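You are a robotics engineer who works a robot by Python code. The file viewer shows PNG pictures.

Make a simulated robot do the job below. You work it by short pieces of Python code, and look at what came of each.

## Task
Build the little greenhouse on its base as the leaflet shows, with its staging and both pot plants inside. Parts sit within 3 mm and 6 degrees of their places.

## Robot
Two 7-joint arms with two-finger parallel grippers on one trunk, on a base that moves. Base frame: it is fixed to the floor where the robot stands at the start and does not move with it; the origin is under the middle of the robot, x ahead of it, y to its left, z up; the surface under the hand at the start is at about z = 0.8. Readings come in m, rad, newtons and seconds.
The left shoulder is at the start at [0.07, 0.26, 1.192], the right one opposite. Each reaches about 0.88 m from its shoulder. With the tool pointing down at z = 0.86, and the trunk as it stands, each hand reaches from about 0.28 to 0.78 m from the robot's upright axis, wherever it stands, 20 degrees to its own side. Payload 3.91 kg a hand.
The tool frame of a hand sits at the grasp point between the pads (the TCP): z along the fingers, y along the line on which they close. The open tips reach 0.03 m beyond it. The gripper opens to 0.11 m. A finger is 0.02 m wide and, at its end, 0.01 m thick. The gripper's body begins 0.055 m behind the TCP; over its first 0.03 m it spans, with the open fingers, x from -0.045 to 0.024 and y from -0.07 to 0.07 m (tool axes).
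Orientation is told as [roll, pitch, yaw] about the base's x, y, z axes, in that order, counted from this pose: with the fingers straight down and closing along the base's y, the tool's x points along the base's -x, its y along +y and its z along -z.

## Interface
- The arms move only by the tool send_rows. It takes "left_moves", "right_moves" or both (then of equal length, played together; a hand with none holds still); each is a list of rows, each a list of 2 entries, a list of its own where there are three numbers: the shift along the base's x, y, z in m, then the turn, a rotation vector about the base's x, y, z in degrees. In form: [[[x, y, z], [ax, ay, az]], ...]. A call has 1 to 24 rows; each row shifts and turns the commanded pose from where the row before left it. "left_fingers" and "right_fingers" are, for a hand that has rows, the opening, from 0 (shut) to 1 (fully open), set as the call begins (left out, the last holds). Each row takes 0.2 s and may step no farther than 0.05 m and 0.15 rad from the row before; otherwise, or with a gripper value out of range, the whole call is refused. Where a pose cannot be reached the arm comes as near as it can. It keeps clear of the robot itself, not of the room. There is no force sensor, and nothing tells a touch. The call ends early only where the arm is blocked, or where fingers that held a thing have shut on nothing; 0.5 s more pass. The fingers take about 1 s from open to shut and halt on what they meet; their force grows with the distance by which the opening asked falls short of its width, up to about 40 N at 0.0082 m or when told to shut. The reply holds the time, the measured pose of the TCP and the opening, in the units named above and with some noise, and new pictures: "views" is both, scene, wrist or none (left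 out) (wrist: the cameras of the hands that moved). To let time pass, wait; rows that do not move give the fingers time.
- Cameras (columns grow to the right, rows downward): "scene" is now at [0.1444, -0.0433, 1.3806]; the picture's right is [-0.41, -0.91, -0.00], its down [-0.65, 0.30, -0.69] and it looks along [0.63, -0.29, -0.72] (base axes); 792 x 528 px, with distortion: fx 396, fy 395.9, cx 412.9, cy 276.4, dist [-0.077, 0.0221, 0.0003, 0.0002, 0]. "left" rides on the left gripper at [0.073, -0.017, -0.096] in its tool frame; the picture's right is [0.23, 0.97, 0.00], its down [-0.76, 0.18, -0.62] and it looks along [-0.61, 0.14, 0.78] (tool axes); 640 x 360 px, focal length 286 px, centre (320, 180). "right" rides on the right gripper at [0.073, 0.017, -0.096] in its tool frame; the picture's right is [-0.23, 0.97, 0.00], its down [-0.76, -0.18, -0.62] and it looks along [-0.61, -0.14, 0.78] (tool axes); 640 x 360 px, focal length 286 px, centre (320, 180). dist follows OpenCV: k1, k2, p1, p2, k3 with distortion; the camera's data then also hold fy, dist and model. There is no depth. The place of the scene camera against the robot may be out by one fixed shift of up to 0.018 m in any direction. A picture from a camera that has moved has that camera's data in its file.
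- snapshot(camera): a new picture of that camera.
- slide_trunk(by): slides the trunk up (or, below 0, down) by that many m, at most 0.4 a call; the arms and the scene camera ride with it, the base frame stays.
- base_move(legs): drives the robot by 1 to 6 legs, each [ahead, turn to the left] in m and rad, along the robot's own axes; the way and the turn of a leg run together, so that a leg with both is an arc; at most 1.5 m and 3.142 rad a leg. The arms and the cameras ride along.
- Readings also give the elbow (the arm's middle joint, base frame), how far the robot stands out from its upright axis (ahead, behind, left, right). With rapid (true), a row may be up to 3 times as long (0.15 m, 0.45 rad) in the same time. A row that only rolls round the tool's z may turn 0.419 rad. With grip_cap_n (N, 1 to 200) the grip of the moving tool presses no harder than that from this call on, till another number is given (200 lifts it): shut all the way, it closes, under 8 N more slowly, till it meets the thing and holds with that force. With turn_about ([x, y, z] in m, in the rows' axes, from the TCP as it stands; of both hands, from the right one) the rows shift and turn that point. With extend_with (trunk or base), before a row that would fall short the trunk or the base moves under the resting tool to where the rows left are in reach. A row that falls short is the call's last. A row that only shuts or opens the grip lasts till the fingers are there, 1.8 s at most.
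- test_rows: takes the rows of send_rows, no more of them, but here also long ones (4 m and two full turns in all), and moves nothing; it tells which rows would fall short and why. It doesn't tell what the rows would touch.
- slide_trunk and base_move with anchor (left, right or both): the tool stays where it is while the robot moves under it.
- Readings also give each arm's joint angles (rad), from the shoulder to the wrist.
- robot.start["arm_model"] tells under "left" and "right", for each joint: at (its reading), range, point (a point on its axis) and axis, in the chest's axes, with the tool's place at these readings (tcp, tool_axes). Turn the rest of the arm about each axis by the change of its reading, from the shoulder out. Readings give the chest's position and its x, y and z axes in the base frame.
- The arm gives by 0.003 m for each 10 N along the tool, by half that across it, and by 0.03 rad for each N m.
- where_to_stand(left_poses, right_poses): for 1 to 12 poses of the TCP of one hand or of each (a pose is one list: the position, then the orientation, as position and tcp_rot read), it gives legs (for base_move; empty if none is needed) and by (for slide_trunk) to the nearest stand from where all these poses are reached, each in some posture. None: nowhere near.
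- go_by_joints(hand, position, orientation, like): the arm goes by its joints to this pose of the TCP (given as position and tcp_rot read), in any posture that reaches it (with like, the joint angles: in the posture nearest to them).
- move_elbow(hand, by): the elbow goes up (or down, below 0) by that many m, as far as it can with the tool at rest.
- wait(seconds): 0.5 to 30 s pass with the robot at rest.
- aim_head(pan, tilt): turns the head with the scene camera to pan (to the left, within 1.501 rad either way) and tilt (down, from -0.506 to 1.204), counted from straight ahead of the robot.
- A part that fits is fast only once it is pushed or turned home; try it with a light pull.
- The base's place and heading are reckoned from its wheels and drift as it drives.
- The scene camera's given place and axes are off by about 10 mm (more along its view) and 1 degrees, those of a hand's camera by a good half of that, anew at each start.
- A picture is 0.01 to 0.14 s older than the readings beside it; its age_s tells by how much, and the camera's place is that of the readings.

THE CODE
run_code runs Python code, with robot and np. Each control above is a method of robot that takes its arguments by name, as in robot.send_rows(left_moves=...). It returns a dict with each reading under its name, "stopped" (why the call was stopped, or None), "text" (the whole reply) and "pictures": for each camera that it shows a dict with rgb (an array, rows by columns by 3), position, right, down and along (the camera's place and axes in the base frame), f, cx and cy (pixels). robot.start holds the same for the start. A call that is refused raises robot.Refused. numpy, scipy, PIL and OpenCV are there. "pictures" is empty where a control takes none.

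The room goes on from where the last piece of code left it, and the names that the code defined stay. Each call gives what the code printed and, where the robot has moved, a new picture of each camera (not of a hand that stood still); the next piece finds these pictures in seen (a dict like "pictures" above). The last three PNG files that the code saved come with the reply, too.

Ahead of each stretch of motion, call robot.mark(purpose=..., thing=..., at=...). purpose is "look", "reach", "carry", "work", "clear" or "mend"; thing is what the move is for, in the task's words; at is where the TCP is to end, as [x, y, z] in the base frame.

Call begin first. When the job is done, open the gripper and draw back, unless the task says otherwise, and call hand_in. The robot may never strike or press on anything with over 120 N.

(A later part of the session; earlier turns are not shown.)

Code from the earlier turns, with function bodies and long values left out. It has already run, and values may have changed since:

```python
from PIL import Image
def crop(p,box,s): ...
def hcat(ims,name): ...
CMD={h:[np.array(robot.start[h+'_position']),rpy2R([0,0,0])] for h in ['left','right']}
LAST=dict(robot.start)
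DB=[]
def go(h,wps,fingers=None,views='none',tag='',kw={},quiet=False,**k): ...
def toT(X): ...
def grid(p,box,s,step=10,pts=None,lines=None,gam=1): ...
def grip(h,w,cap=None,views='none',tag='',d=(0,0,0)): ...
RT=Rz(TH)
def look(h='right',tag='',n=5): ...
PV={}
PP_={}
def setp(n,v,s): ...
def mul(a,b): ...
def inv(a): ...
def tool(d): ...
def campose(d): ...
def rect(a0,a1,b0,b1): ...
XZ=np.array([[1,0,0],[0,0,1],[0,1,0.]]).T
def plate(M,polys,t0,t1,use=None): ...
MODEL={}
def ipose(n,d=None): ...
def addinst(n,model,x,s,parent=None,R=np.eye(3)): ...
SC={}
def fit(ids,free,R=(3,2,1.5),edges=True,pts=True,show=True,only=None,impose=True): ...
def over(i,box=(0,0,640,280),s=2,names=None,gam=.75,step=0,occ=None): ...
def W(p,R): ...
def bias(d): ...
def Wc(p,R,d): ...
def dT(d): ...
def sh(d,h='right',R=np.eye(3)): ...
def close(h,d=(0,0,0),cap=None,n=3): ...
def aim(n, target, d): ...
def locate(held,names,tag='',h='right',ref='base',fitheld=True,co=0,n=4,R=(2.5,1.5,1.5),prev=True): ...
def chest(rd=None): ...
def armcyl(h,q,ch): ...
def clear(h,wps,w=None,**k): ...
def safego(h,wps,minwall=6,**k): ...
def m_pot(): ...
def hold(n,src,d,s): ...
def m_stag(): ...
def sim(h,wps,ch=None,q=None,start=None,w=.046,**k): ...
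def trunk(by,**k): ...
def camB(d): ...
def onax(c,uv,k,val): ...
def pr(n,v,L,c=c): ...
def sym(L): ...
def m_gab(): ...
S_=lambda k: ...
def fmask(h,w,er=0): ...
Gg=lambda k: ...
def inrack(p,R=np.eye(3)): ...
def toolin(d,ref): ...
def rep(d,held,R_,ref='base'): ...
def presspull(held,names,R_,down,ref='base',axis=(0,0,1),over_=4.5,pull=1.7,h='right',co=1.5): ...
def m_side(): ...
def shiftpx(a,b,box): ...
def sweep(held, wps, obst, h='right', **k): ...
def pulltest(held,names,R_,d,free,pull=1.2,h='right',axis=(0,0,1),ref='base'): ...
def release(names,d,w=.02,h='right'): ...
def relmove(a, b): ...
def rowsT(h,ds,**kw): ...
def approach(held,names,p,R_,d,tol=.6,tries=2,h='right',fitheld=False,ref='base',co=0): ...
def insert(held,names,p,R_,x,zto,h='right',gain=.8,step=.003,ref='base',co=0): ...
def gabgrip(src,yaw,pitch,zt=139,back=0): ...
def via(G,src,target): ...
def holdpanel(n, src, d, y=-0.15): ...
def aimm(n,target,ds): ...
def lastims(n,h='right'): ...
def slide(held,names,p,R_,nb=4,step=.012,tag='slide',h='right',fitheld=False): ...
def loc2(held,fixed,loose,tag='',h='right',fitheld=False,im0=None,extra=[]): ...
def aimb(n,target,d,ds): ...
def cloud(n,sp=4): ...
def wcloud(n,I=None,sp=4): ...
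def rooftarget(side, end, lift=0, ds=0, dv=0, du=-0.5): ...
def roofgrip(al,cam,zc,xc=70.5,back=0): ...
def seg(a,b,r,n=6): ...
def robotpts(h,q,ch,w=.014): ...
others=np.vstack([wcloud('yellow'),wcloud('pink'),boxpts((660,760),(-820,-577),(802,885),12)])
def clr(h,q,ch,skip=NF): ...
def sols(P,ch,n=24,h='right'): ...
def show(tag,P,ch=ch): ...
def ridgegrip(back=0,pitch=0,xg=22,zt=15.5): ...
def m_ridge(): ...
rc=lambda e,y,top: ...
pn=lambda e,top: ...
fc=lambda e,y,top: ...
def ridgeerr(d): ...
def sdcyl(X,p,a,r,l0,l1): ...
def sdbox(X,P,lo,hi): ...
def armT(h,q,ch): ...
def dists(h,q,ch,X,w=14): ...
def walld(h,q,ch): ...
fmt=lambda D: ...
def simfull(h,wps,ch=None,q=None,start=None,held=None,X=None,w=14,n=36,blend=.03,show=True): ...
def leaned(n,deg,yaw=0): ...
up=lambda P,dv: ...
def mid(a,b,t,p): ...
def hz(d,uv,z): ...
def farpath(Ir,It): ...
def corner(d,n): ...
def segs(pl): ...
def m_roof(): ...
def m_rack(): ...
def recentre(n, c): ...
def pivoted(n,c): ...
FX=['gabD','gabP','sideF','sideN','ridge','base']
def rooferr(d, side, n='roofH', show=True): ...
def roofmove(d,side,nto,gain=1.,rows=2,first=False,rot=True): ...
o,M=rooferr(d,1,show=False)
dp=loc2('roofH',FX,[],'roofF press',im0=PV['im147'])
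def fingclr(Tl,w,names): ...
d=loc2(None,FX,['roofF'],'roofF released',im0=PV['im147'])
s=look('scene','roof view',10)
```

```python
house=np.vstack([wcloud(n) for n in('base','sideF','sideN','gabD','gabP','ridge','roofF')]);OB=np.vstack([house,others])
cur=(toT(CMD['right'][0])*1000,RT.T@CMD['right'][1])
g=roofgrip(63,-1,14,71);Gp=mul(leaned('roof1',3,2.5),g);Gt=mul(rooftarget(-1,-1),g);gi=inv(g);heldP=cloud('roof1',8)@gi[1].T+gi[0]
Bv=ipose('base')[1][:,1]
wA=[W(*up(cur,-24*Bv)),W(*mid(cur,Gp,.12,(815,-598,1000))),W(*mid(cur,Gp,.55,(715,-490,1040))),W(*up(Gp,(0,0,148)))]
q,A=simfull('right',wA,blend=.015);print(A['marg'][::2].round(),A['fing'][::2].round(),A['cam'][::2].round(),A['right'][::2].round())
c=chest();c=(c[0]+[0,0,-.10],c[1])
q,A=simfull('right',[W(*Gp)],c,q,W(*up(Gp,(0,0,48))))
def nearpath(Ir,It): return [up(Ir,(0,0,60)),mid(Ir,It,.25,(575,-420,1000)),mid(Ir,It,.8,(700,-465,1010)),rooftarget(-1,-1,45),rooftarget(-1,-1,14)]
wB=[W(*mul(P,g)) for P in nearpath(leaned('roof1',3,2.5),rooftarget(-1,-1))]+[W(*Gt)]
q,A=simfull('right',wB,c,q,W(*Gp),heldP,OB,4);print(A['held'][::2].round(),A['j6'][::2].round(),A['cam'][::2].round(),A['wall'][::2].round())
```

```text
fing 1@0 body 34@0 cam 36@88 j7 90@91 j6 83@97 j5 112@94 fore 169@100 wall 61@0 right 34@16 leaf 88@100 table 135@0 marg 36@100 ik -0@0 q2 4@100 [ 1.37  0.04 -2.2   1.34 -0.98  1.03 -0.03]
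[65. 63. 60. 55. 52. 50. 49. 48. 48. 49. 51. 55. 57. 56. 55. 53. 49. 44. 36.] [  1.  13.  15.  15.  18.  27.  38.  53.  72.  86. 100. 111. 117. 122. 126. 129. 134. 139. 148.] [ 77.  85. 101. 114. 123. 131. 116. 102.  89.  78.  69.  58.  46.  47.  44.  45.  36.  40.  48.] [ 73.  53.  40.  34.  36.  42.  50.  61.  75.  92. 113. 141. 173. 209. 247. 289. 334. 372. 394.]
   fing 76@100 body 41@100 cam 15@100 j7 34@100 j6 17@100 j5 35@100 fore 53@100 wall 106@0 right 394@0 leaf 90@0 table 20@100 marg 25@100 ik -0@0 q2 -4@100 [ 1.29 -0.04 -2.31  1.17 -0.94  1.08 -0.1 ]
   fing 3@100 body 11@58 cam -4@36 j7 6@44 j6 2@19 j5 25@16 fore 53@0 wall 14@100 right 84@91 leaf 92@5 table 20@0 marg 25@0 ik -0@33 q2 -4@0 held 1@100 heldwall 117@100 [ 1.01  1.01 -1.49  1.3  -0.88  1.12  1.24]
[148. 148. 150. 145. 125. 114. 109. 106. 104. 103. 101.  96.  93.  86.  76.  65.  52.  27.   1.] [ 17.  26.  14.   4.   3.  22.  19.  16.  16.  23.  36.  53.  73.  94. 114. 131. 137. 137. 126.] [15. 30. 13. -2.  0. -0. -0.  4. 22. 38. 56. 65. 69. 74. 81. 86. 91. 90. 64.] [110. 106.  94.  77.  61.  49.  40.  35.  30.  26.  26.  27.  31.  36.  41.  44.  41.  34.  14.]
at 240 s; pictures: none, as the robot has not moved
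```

```python
wA=[W(*up(cur,-22*Bv)),W(*mid(cur,Gp,.18,(812,-594,990))),W(*mid(cur,Gp,.55,(712,-495,1040))),W(*up(Gp,(0,0,148)))]
q,A=simfull('right',wA,blend=.015);print(A['fing'][::2].round(),A['body'][::2].round(),A['right'][::2].round())
q,A=simfull('right',[W(*Gp)],c,q,W(*up(Gp,(0,0,48))),show=False)
def nearpathT(Gp,Gt): return [up(Gp,(0,0,60)),up(Gp,(-15,-10,135)),mid(Gp,Gt,.4,(635,-490,1035)),mid(Gp,Gt,.88,(725,-578,1025))]
wB=[W(*P) for P in nearpathT(Gp,Gt)]+[W(*mul(rooftarget(-1,-1,l_),g)) for l_ in(45,14,0)]
q,A=simfull('right',wB,c,q,W(*Gp),heldP,OB,4);print(A['held'][::2].round(),A['j6'][::2].round(),A['cam'][::2].round(),A['wall'][::2].round())
grid(DB[145],(370,0,640,220),6,10,gam=.55).save('a.png')
```

```text
fing 1@0 body 34@0 cam 36@88 j7 90@91 j6 83@97 j5 112@94 fore 169@100 wall 61@0 right 40@22 leaf 88@100 table 135@0 marg 36@100 ik -0@0 q2 4@100 [ 1.37  0.04 -2.21  1.34 -0.97  1.04 -0.02]
[  1.  10.   9.  10.  16.  21.  28.  45.  67.  85. 102. 113. 119. 124. 127. 130. 135. 139. 148.] [ 34.  64.  76.  86.  90.  86.  81.  79.  84.  94. 108. 110. 110. 108. 107. 110. 114. 114. 111.] [ 73.  56.  47.  41.  40.  44.  50.  60.  73.  89. 110. 138. 171. 207. 246. 288. 333. 372. 394.]
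   fing 3@100 body 41@0 cam 15@0 j7 34@0 j6 17@0 j5 35@0 fore 53@0 wall 13@100 right 60@86 leaf 89@8 table 20@0 marg 25@0 ik -0@0 q2 -4@0 held 1@100 heldwall 117@100 [ 1.08  1.03 -1.63  1.34 -0.69  1.15  1.36]
[148. 148. 156. 178. 184. 169. 158. 151. 147. 139. 128. 120. 112. 107. 103.  98.  73.  30.   1.] [ 17.  29.  40.  62.  59.  58.  58.  49.  50.  48.  51.  64.  81. 101. 123. 137. 137. 137. 127.] [ 15.  31.  33.  38.  38.  46.  49.  48.  55.  73.  84.  85.  88.  92.  96. 101. 102.  93.  64.] [111. 107. 107. 106.  98.  91.  85.  82.  82.  80.  76.  74.  74.  76.  79.  75.  61.  37.  13.]
at 240 s; pictures: a.png
```

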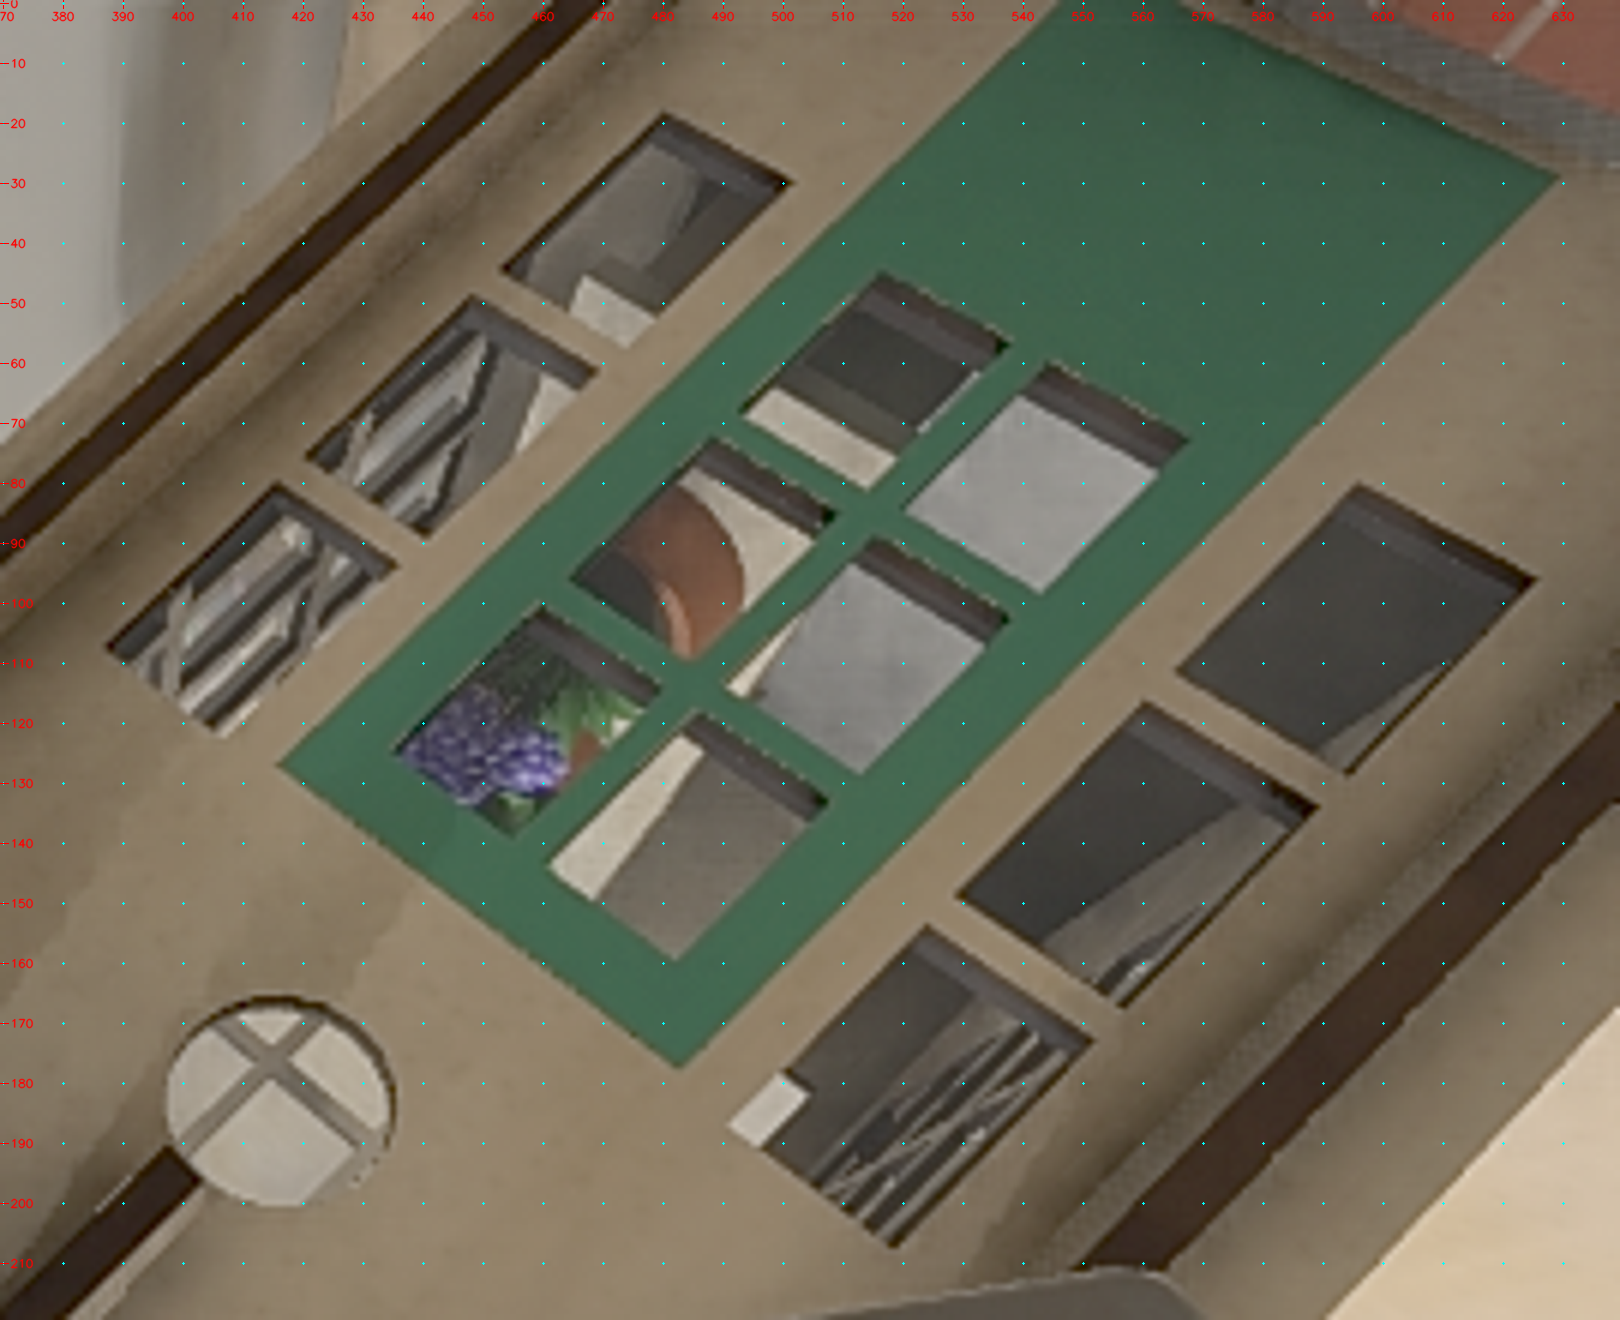

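```python
def onpanel(d,n,uv,y):
    C=mul(inv(ipose(n,d)),campose(d));r=C[1]@np.array([(uv[0]-320)/286.1,(uv[1]-180)/286.1,1]);return (C[0]+r*(y-C[0][1])/r[1])[[0,2]]
for nm_,uvs in dict(door=[(415.5,127),(482.7,178),(629.5,28.8)],pane=[(434.7,124.7),(455,139),(460.7,143.5),(482,159.5),(516.3,44.5),(538,56.7),(544,59.8),(568,72.7),(459.5,100),(464.3,96)],win=[(386.8,107.2),(405.7,122.5),(415.5,79.7),(420.2,75.5),(480.5,18.2),(502,30),(596,80),(625.7,96),(518.5,207.7),(490.8,186.7)]).items():
    print(nm_,[onpanel(DB[145],'gabD',uv,2).round(1).tolist() for uv in uvs])
```

```text
door [[-19.9, 109.2], [19.8, 109.2], [19.7, 3.1]]
pane [[-13.8, 102.1], [-1.6, 101.9], [1.8, 102.0], [13.9, 102.2], [-14.0, 40.3], [-1.7, 40.5], [1.4, 40.4], [13.8, 40.3], [-14.0, 83.6], [-13.7, 80.3]]
win [[-38.7, 110.1], [-25.3, 110.5], [-38.8, 88.0], [-38.7, 84.5], [-38.6, 36.6], [-25.1, 36.8], [25.1, 36.6], [38.6, 36.7], [38.7, 110.1], [24.9, 110.2]]
at 240 s; pictures: none, as the robot has not moved
```

```python
def m_door():
    P=[rect(-19.85,19.85,3.1,109.2)]+[rect(*sorted((j*1.55,j*13.9)),40.4+k*21.6,58.9+k*21.6) for j in(-1,1) for k in range(3)]+[rect(*sorted((j*25.1,j*38.7)),36.7+k*25.6,59.0+k*25.6) for j in(-1,1) for k in range(3)]
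    return [plate(XZ,[p],1.99,2.0,[(1,)]) for p in P]
MODEL['door']=m_door;addinst('door','door',np.zeros(6),[.01]*6,'gabD')
FX=['door','gabD','sideF','sideN','ridge','base','gabP']
for k in(147,148,150,152):
    SC[k]=['door']+[n for n in SC[k] if n!='door'];fit([k],[],R=(3,2,1.5),show=False);print(k,bias(DB[k])[0].round(2),PV['im%d'%k].round(2))
    if k<152:rooferr(DB[k],1)
fit([152],['roofF'],R=(3,2,1.5),show=False);rooferr(DB[152],1,'roofF')
wA=[W(*up(cur,-24*Bv)),W(*mid(cur,Gp,.18,(810,-597,990))),W(*mid(cur,Gp,.55,(712,-495,1040))),Wc(*up(Gp,(0,0,148)),DB[142])]
q,A=simfull('right',wA,blend=.015);assert A['right'].min()>35
robot.mark(purpose='reach',thing='roof panel',at=[float(x) for x in W(*Gp)[0]])
safego('right',wA,blend=.015,step=.03,fingers=.016)
```

```text
147 [ 1.4  -0.36  2.64] [ 0.5   0.82  0.6  -0.01 -0.12  0.06]
near slot (down,v,normal) [0.28 0.17 6.55] far slot [-0.22 -0.18  7.08] slope err 0.12
148 [ 2.94 -0.28  3.23] [ 0.17  2.37  0.62 -0.18 -0.19  0.15]
near slot (down,v,normal) [ 0.7  -0.29  3.12] far slot [ 0.12 -0.64  3.08] slope err 0.05
150 [ 4.17 -0.39  3.8 ] [ 0.98  2.2   1.03 -0.19 -0.03  0.1 ]
near slot (down,v,normal) [ 0.58 -0.16  0.07] far slot [ 0.01 -0.52  0.67] slope err -0.01
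152 [3.48 0.65 2.47] [ 1.02  2.82  0.69 -0.32 -0.   -0.03]
near slot (down,v,normal) [ 0.6   0.06 -0.05] far slot [ 0.41 -0.29 -0.27] slope err -0.16
   fing 1@0 body 34@0 cam 35@88 j7 88@91 j6 81@97 j5 110@97 fore 167@100 wall 61@0 right 38@22 leaf 90@100 table 135@0 marg 36@100 ik -0@0 q2 4@100 [ 1.36  0.04 -2.21  1.34 -0.97  1.03 -0.02]
clear: wall 61 (end 105) leaflet 90 rightwall 38 table 134 ikerr 0.1 q [ 1.36  0.04 -2.2   1.34 -0.98  1.03 -0.02]
19 every row is in reach
right pos [ 0.4915 -0.5145  1.0127] rpy [  6.4 -62.6 156.9] open 0.0155 err mm [-0.8  0.5  0.6] deg [0.02 0.02 0.12] t 244.1
q [1.36, 0.044, -2.19, 1.339, -0.995, 1.025, -0.031] chest z 1.4169
at 244 s; pictures: scene, right
```

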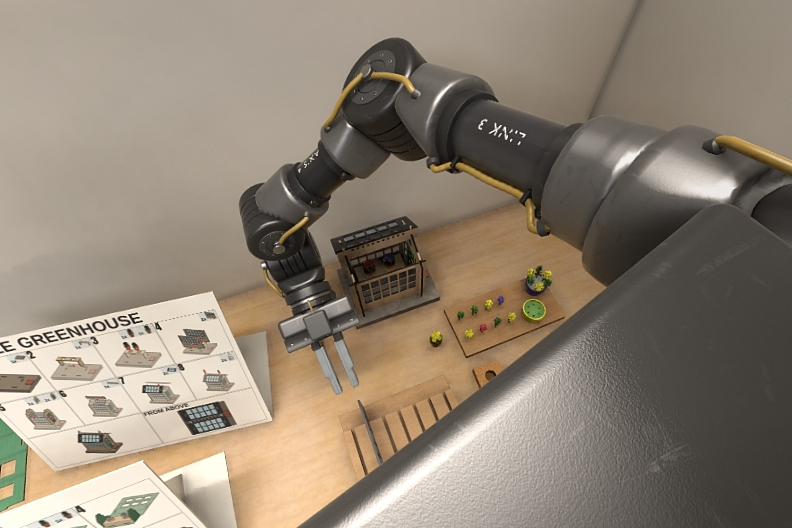

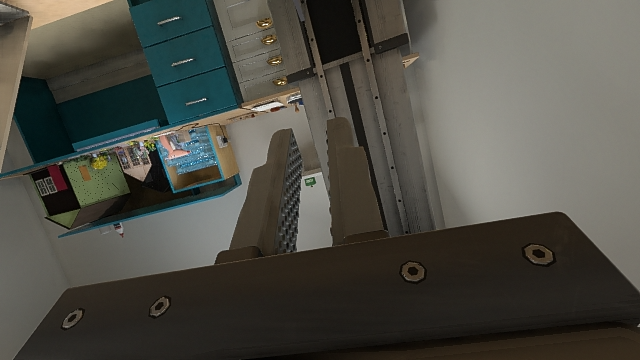

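```python
trunk(-.10)
RKs=['roof1','rack']
d=locate(None,RKs,'roof1 pre',co=4,prev=False);print(toolin(d,'roof1'),(tool(d)[0]-Gp[0]).round(1))
q=np.array(LAST['right_joint angles']);print(q,fmt(dists('right',q,chest(),OB)))
s=look('scene','wrist view',6)
im=np.array(crop(s['rgb'],(200,190,460,440),5)).copy()
Pw=np.vstack(armcyl('right',q,chest()))
Image.fromarray(im).save('b.png');over(d['id'],(0,0,640,280),2).save('a.png')
```

```text
trunk -0.10060000000000002 None
right pos [ 0.4924 -0.5141  0.9134] rpy [  6.3 -62.6 157. ] open 0.0155 err mm [0.1 0.9 1.9] deg [ 0.07 -0.01  0.07] t 245.9
154 right cam-cmd [-0.3   0.64  0.95] [0.14 0.09 0.  ] cam-meas [-0.43 -0.25 -0.96]
tool [ 627.36 -333.71  914.12] bias [-1.12  1.76  2.64] im [-0.97  0.87  0.72  0.08 -0.15  0.02]
(array([101.19,   5.71,  66.24]), array([  6.19, -62.54, 176.57])) [-0.3  0.9 47.5]
[ 1.365  0.044 -2.203  1.346 -0.967  1.028 -0.014] fing 102 body 55 cam 31 j7 44 j6 29 j5 48 fore 76
at 246 s; pictures: scene, right, left, b.png, a.png
```

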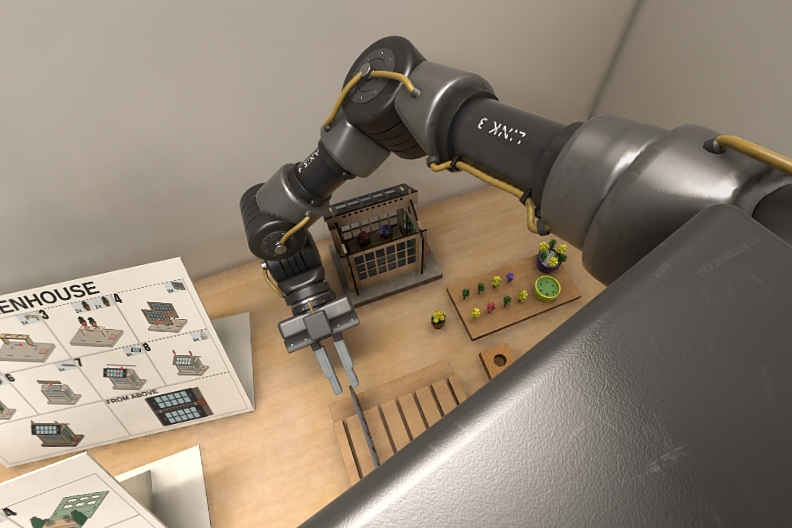

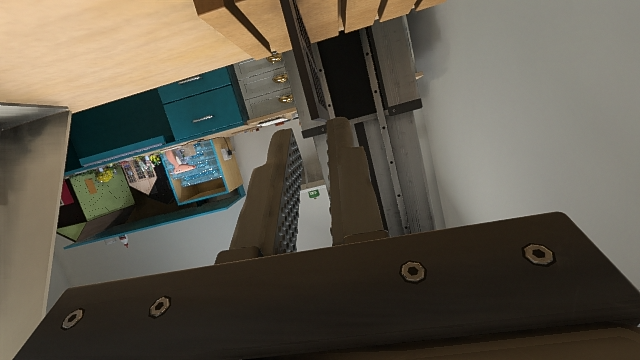

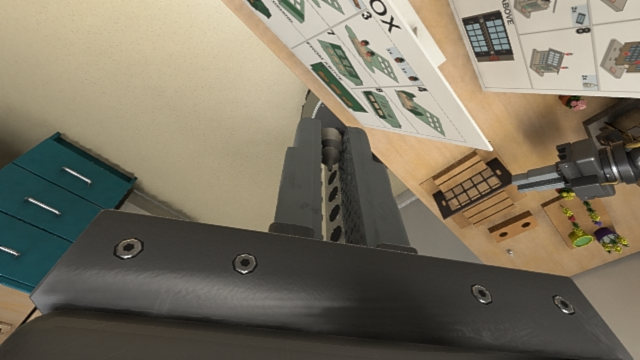

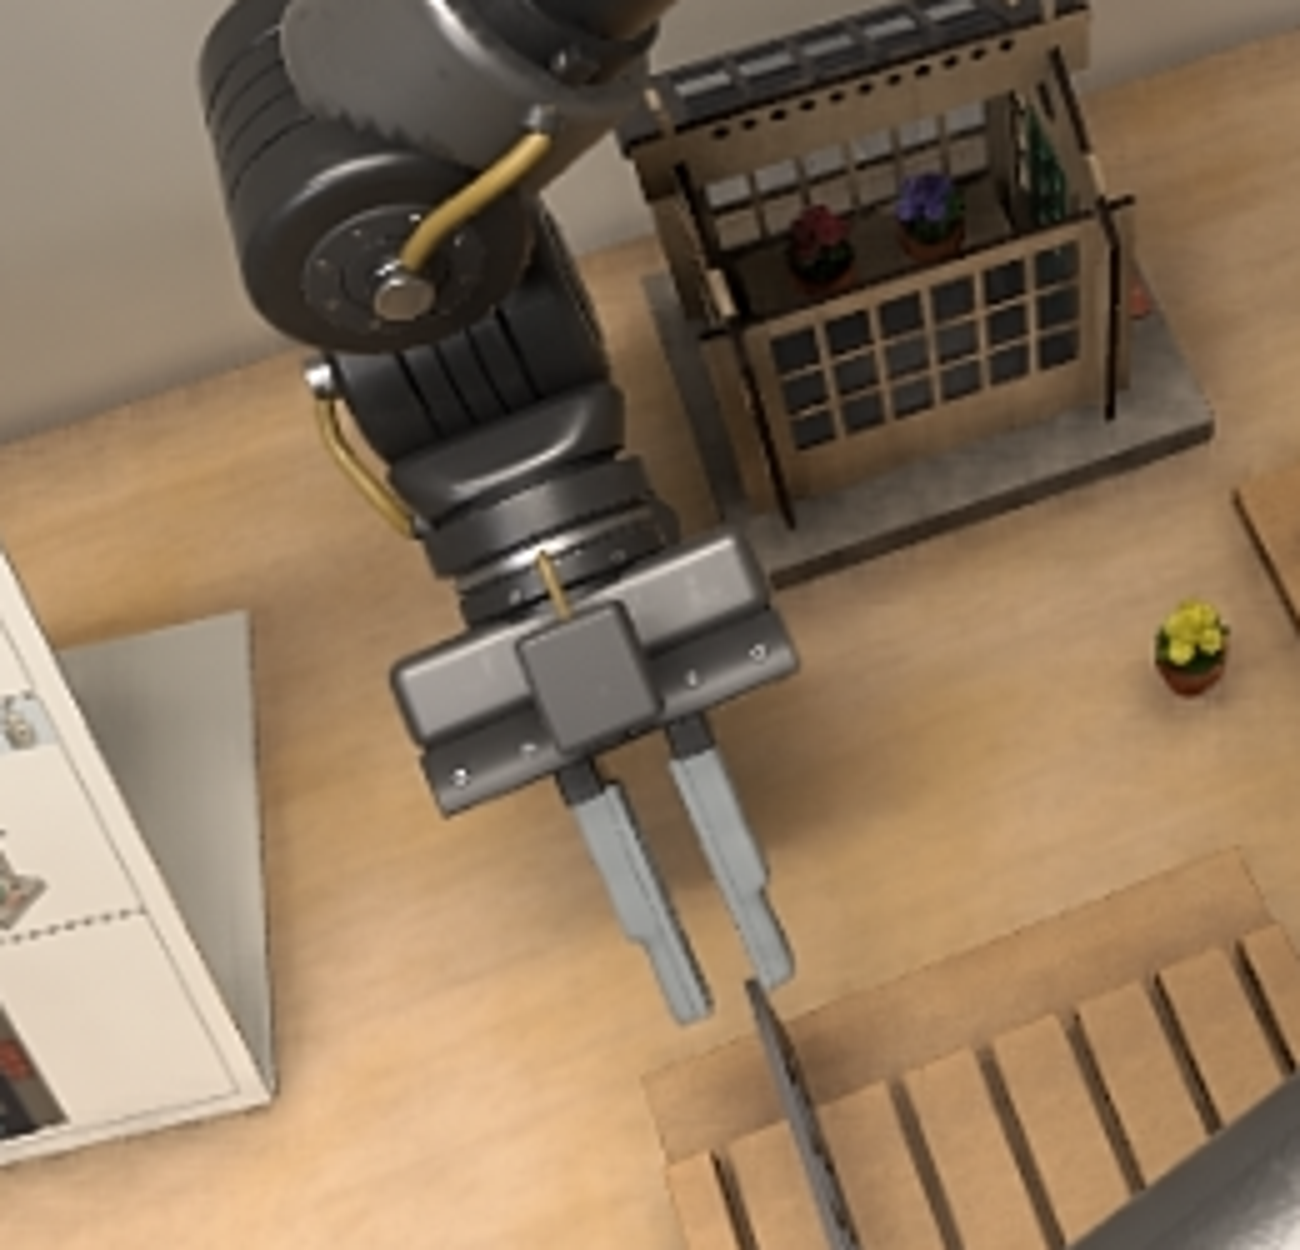

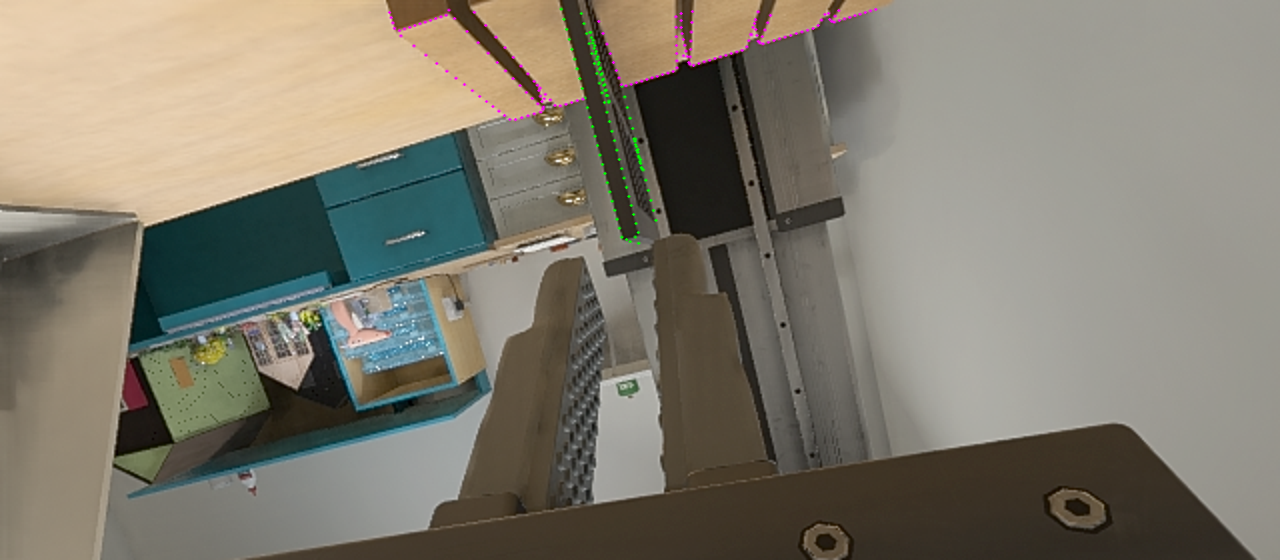

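```python
Gp=mul(leaned('roof1',2.5,1.0),g)
wp=[Wc(*up(Gp,(0,0,32)),d),Wc(*Gp,d)]
q,A=simfull('right',wp,blend=.005);Tl,P_,A_=armT('right',q,chest());print('j6 without knob %.0f'%sdcyl(OB,P_[5],A_[5],37,-41,41))
assert sdcyl(OB,P_[5],A_[5],37,-41,41)>12
go('right',wp,step=.012,blend=.005)
d=locate(None,RKs,'roof1 at',co=3,prev=False);print(toolin(d,'roof1'),(tool(d)[0]-Gp[0]).round(1));corner(d,'roof1')
over(d['id'],(120,0,600,260),3).save('a.png')
```

```text
fing 74@100 body 37@100 cam 11@100 j7 30@100 j6 8@100 j5 26@100 fore 45@100 wall 105@33 right 392@25 leaf 92@0 table 17@100 marg 26@100 ik -0@0 q2 -1@100 [ 1.28 -0.01 -2.3   1.18 -0.92  1.08 -0.09]
j6 without knob 15
right pos [ 0.4925 -0.5169  0.864 ] rpy [  5.2 -63.1 156.8] open 0.0155 err mm [0.7 0.6 0. ] deg [0.27 0.03 0.02] t 247.3
156 right cam-cmd [ 0.42 -0.09  0.67] [ 0.4  -0.02 -0.15] cam-meas [-0.23 -0.68  0.65]
tool [ 627.7  -336.61  866.12] bias [-1.17  1.37  2.14] im [-1.61  0.61  2.12  0.05 -0.23  0.  ]
(array([101.58,   2.77,  18.24]), array([  5.03, -62.87, 176.4 ])) [-0.  -0.4 -0.5]
tip corners in roof1 [[70.92, 2.11, 13.43], [79.71, 1.56, -3.75]]
at 247 s; pictures: scene, right, a.png
```

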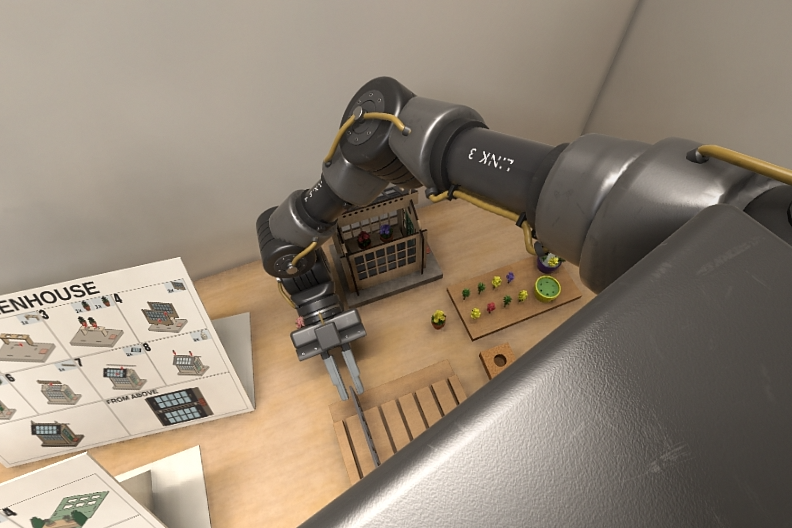

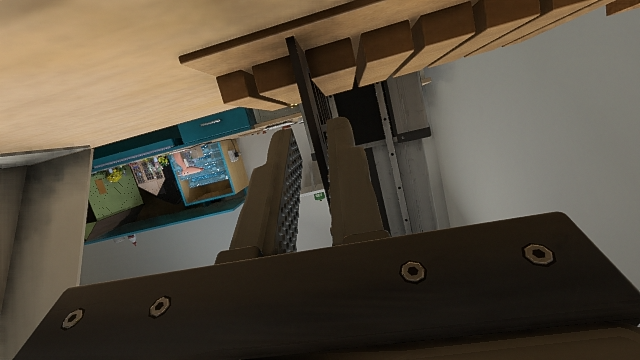

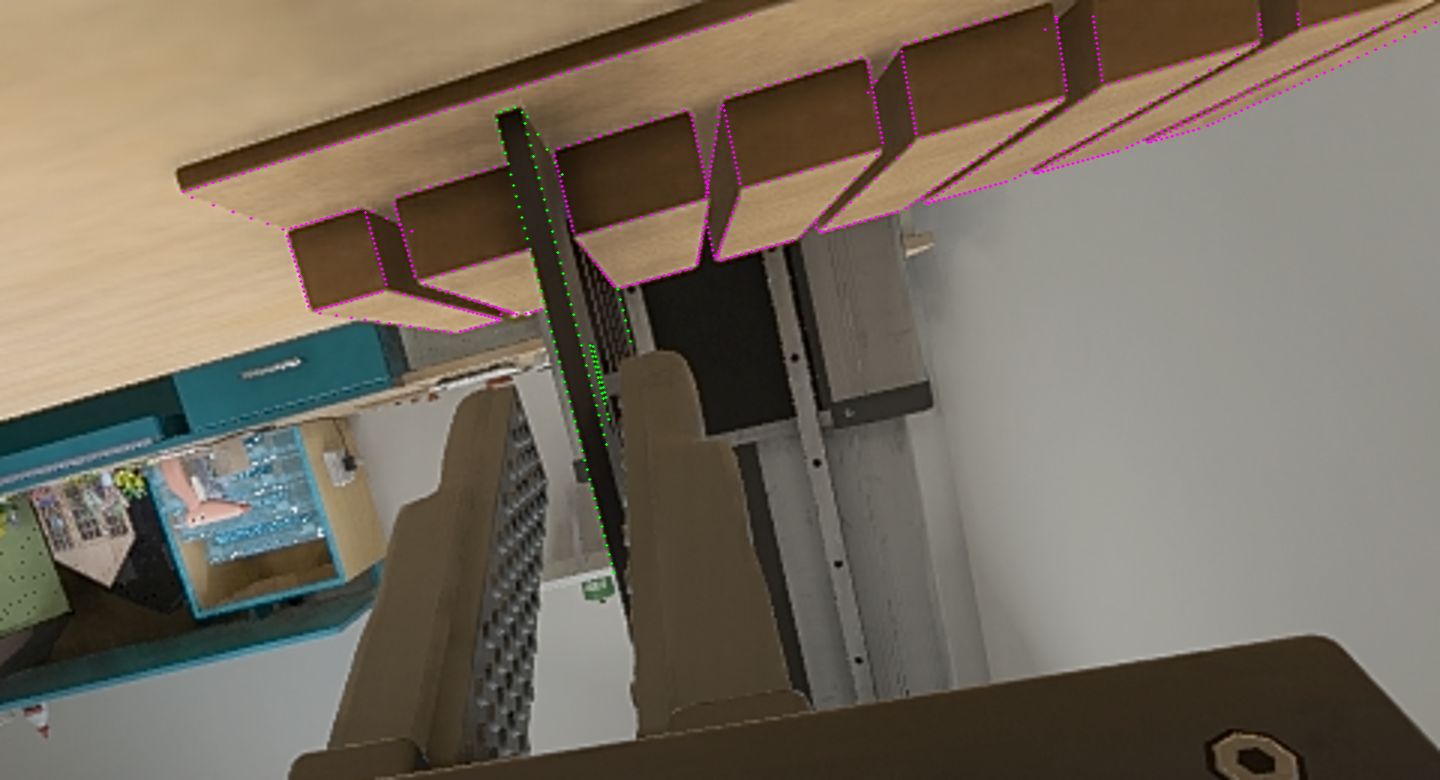

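```python
d0=d;close('right',cap=40)
d=locate(None,['rack'],'roof1 grip');corner(d,'roof1')
holdpanel('roofH','roof1',d,y=-.1);PP_['roofH']=(PP_['roofH'][0],np.array([.4,.3,.4,.3,.15,.3]));SC[d['id']]=['rack','roofH'];dg=d
robot.mark(purpose='carry',thing='roof panel',at=[float(x) for x in aim('roofH',rooftarget(-1,-1),d)[0]])
go('right',[sh((0,2.6,60))],step=.018)
d=look('right','roof1 lifted');i=d['id'];SC[i]=['rack','roofH'];setp('im%d'%i,np.zeros(6),[1,1,1,.12,.12,.12]);PV['im%d'%i]=PV['im154'].copy()
pivoted('roofH',[79,0,7]);PP_['gripF']=(PP_['gripF'][0],np.array([.2,.15,.2,.7,.12,.7]));print(PV['gripF'].round(2));fit([i],['gripF'],R=(4,3,2,1.5))
hcat([over(dg['id'],(275,25,345,135),8,names=['roofH']),over(i,(275,25,345,135),8,names=['roofH'])],'a.png')
```

```text
right pos [ 0.4926 -0.5168  0.864 ] rpy [  5.2 -63.1 156.8] open 0.0029 err mm [0.8 0.7 0. ] deg [0.27 0.03 0.02] t 247.8
157 right cam-cmd [0.52 0.11 0.66] [ 0.39 -0.02 -0.15] cam-meas [-0.24 -0.58  0.65]
tool [ 627.77 -336.42  866.14] bias [-1.1   1.56  2.15] im [-1.6   0.67  2.14  0.05 -0.23  0.01]
tip corners in roof1 [[71.0, 2.3, 13.44], [79.78, 1.74, -3.73]]
right pos [ 0.4917 -0.5129  0.926 ] rpy [  5.2 -63.  156.8] open 0.0028 err mm [-1.   2.1  2. ] deg [ 0.28 -0.04 -0.03] t 249.2
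158 right cam-cmd [0.73 0.58 1.73] [ 0.37 -0.02 -0.16] cam-meas [ 1.68 -1.54 -0.28]
[-0.21  0.02 25.36  0.    0.    0.  ]
gripF [-0.35  0.11 25.36 -0.36 -0.03 -0.22] +- [0.11 0.09 0.2  0.09 0.11 0.15]
im158 [ 0.3   0.31  0.46  0.1   0.03 -0.  ] +- [0.66 0.3  0.31 0.08 0.1  0.09]
{(158, 'rack'): (96, 0.09), (158, 'roofH'): (48, 0.11)}
at 249 s; pictures: scene, right, a.png
```

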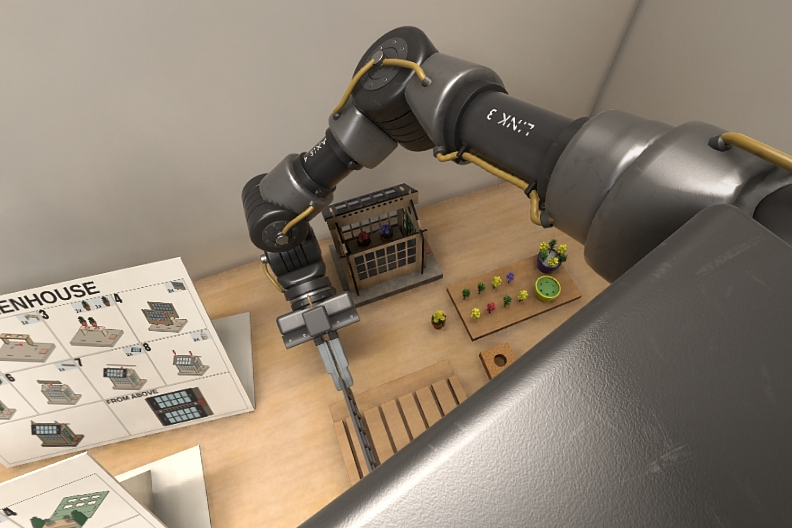

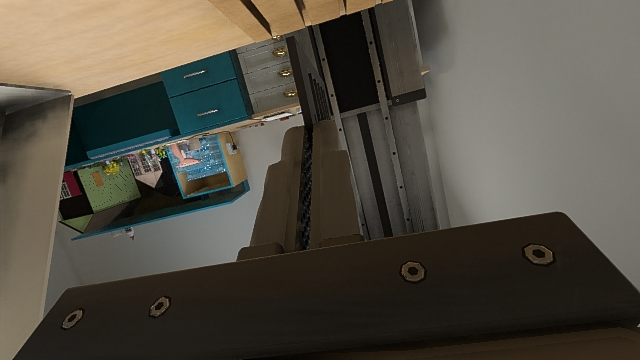

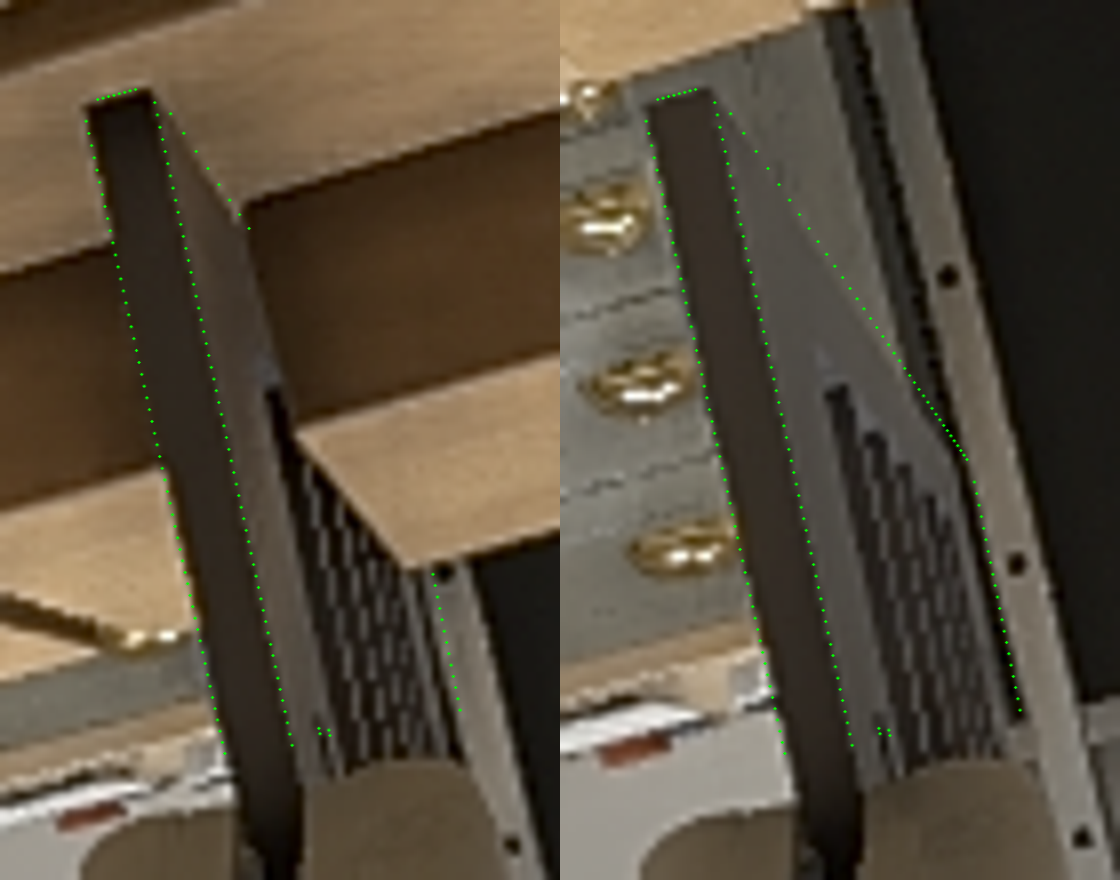

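```python
PV['gripF']=PP_['gripF'][0].copy()
w2=[W(*P) for P in nearpathT(Gp,Gt)[1:]]+[aimb('roofH',rooftarget(-1,-1,l_),d,[DB[k] for k in(145,147,148)]) for l_ in(48,18)]
q,A=simfull('right',w2,None,None,None,heldP,OB,4);print(A['wall'][::2].round())
assert min(A[k].min() for k in('cam','j6','j7','j5','body','right'))>19
safego('right',w2,blend=.03,step=.032,astep=.11,fingers=0)
FX=['door','gabD','sideF','sideN','ridge','base','gabP','roofF']
d=loc2('roofH',FX,[],'roofN pre-place',im0=[.5,1,0,0,0,0]);fit([d['id']],['gripF'],R=(2,1.5));rooferr(d,-1)
over(d['id'],(0,0,640,280),2).save('a.png');print(fmt(walld('right',np.array(LAST['right_joint angles']),chest())))
```

```text
fing 3@100 body 55@0 cam 29@0 j7 47@0 j6 26@0 j5 46@0 fore 81@0 wall 26@100 right 60@86 leaf 95@0 table 78@0 marg 40@0 ik -0@19 q2 8@0 held 10@100 heldwall 130@100 [ 1.06  1.08 -1.59  1.43 -0.68  1.11  1.41]
[102. 106. 102.  98.  92.  86.  84.  84.  83.  80.  77.  75.  76.  78.  80.  76.  67.  47.  26.]
clear: wall 26 (end 26) leaflet 95 rightwall 60 table 77 ikerr 0.0 q [ 1.06  1.08 -1.59  1.43 -0.68  1.1   1.4 ]
18 every row is in reach
right pos [ 0.5858 -0.7926  0.9804] rpy [ 72.4 -30.7  11.7] open 0.0028 err mm [0.6 4.6 1.5] deg [ 0.03  0.05 -0.13] t 254.0
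q [1.033, 1.075, -1.545, 1.44, -0.707, 1.087, 1.401] chest z 1.3172
159 right cam-cmd [1.48 2.03 1.34] [ 0.05 -0.07 -0.18] cam-meas [ 0.9  -2.6  -0.16]
tool [ 805.67 -569.9   981.68] bias [0.72 4.66 2.78] im [ 1.62  0.08  1.28 -0.14 -0.01  0.06]
gripF [-0.21  0.06 25.39  0.09  0.02  0.06] +- [0.17 0.1  0.2  0.08 0.11 0.16]
im159 [ 1.62  0.09  1.28 -0.15 -0.01  0.06] +- [0.05 0.1  0.04 0.04 0.02 0.02]
{(159, 'door'): (540, 0.18), (159, 'gabD'): (218, 0.29), (159, 'sideF'): (86, 0.25), (159, 'sideN'): (146, 0.37), (159, 'base'): (41, 0.14), (159, 'gabP'): (47, 0.17), (159, 'roofH'): (46, 0.11)}
near slot (down,v,normal) [ 1.66  5.29 18.03] far slot [ 1.1   4.89 17.31] slope err -0.10
wall 28 right 89 leaf 355 table 136 marg 76
at 254 s; pictures: scene, right, a.png
```

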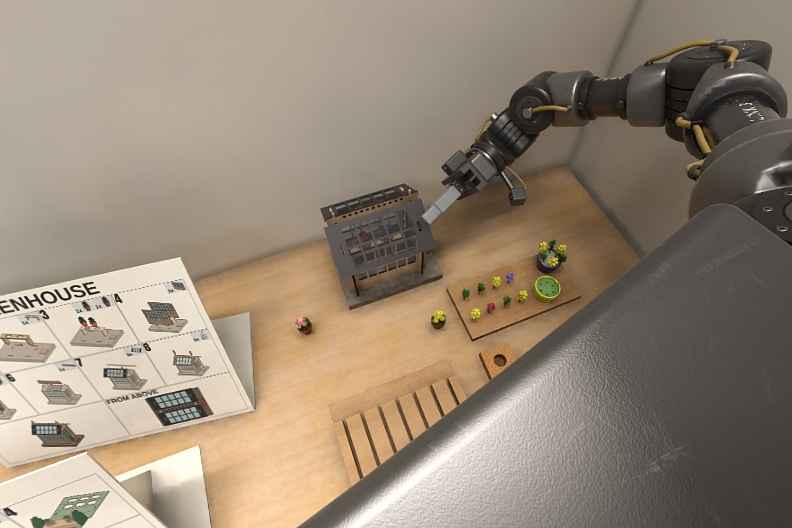

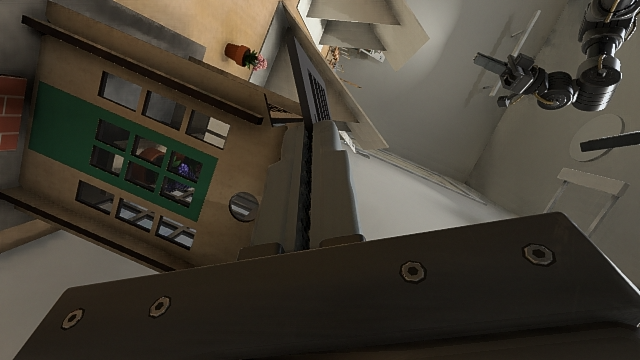

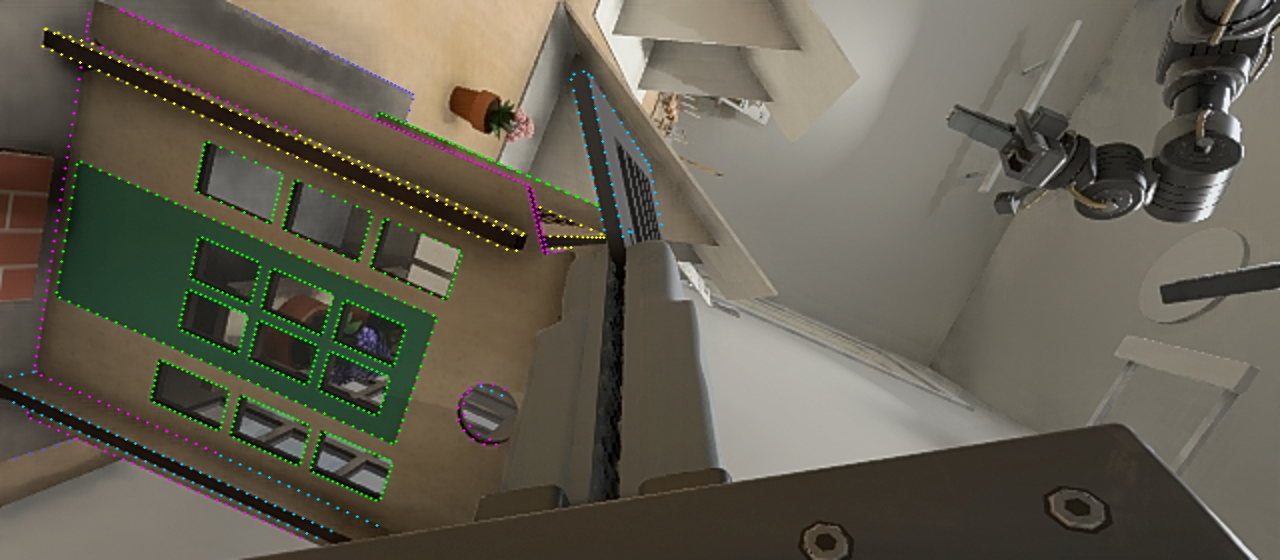

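```python
o,M=rooferr(d,-1,show=False)
rowsT('right',[M@[-.5,-3,0],M@[-.4,-1.6,-.5]])
d=loc2('roofH',FX,[],'roof',im0=PV['im%d'%d['id']]);o,M=rooferr(d,-1)
if abs(o[0,1])<1.8:
    d,o=roofmove(d,-1,8.,.7,3,first=True)
    print(fmt(walld('right',np.array(LAST['right_joint angles']),chest())))
s=look('scene','roof view',10);crop(s['rgb'],(310,175,450,310),8).save('b.png')
```

```text
right pos [ 0.5847 -0.7983  0.9799] rpy [ 72.1 -30.4  11.8] open 0.0028 err mm [0.1 3.6 0.9] deg [-0.22  0.29 -0.13] t 254.9
160 right cam-cmd [1.88 1.56 0.55] [-0.14  0.14 -0.13] cam-meas [ 1.8  -2.05 -0.35]
tool [ 807.31 -575.14  981.11] bias [1.47 4.05 2.1 ] im [ 2.52  0.6   1.21 -0.14  0.03  0.01]
near slot (down,v,normal) [ 0.61  0.05 16.44] far slot [ 0.36 -0.36 15.16] slope err -0.28
161 right cam-cmd [1.12 2.32 1.33] [ 0.02  0.02 -0.44] cam-meas [ 0.85 -0.26  0.76]
tool [ 811.56 -575.61  974.89] bias [0.45 3.61 2.56] im [ 0.99  1.07  1.99 -0.1  -0.15  0.05]
near slot (down,v,normal) [ 0.51 -0.2   9.11] far slot [-0.41 -0.61  8.91] slope err -0.00
wall 22 right 93 leaf 361 table 129 marg 75
at 256 s; pictures: scene, right, b.png
```

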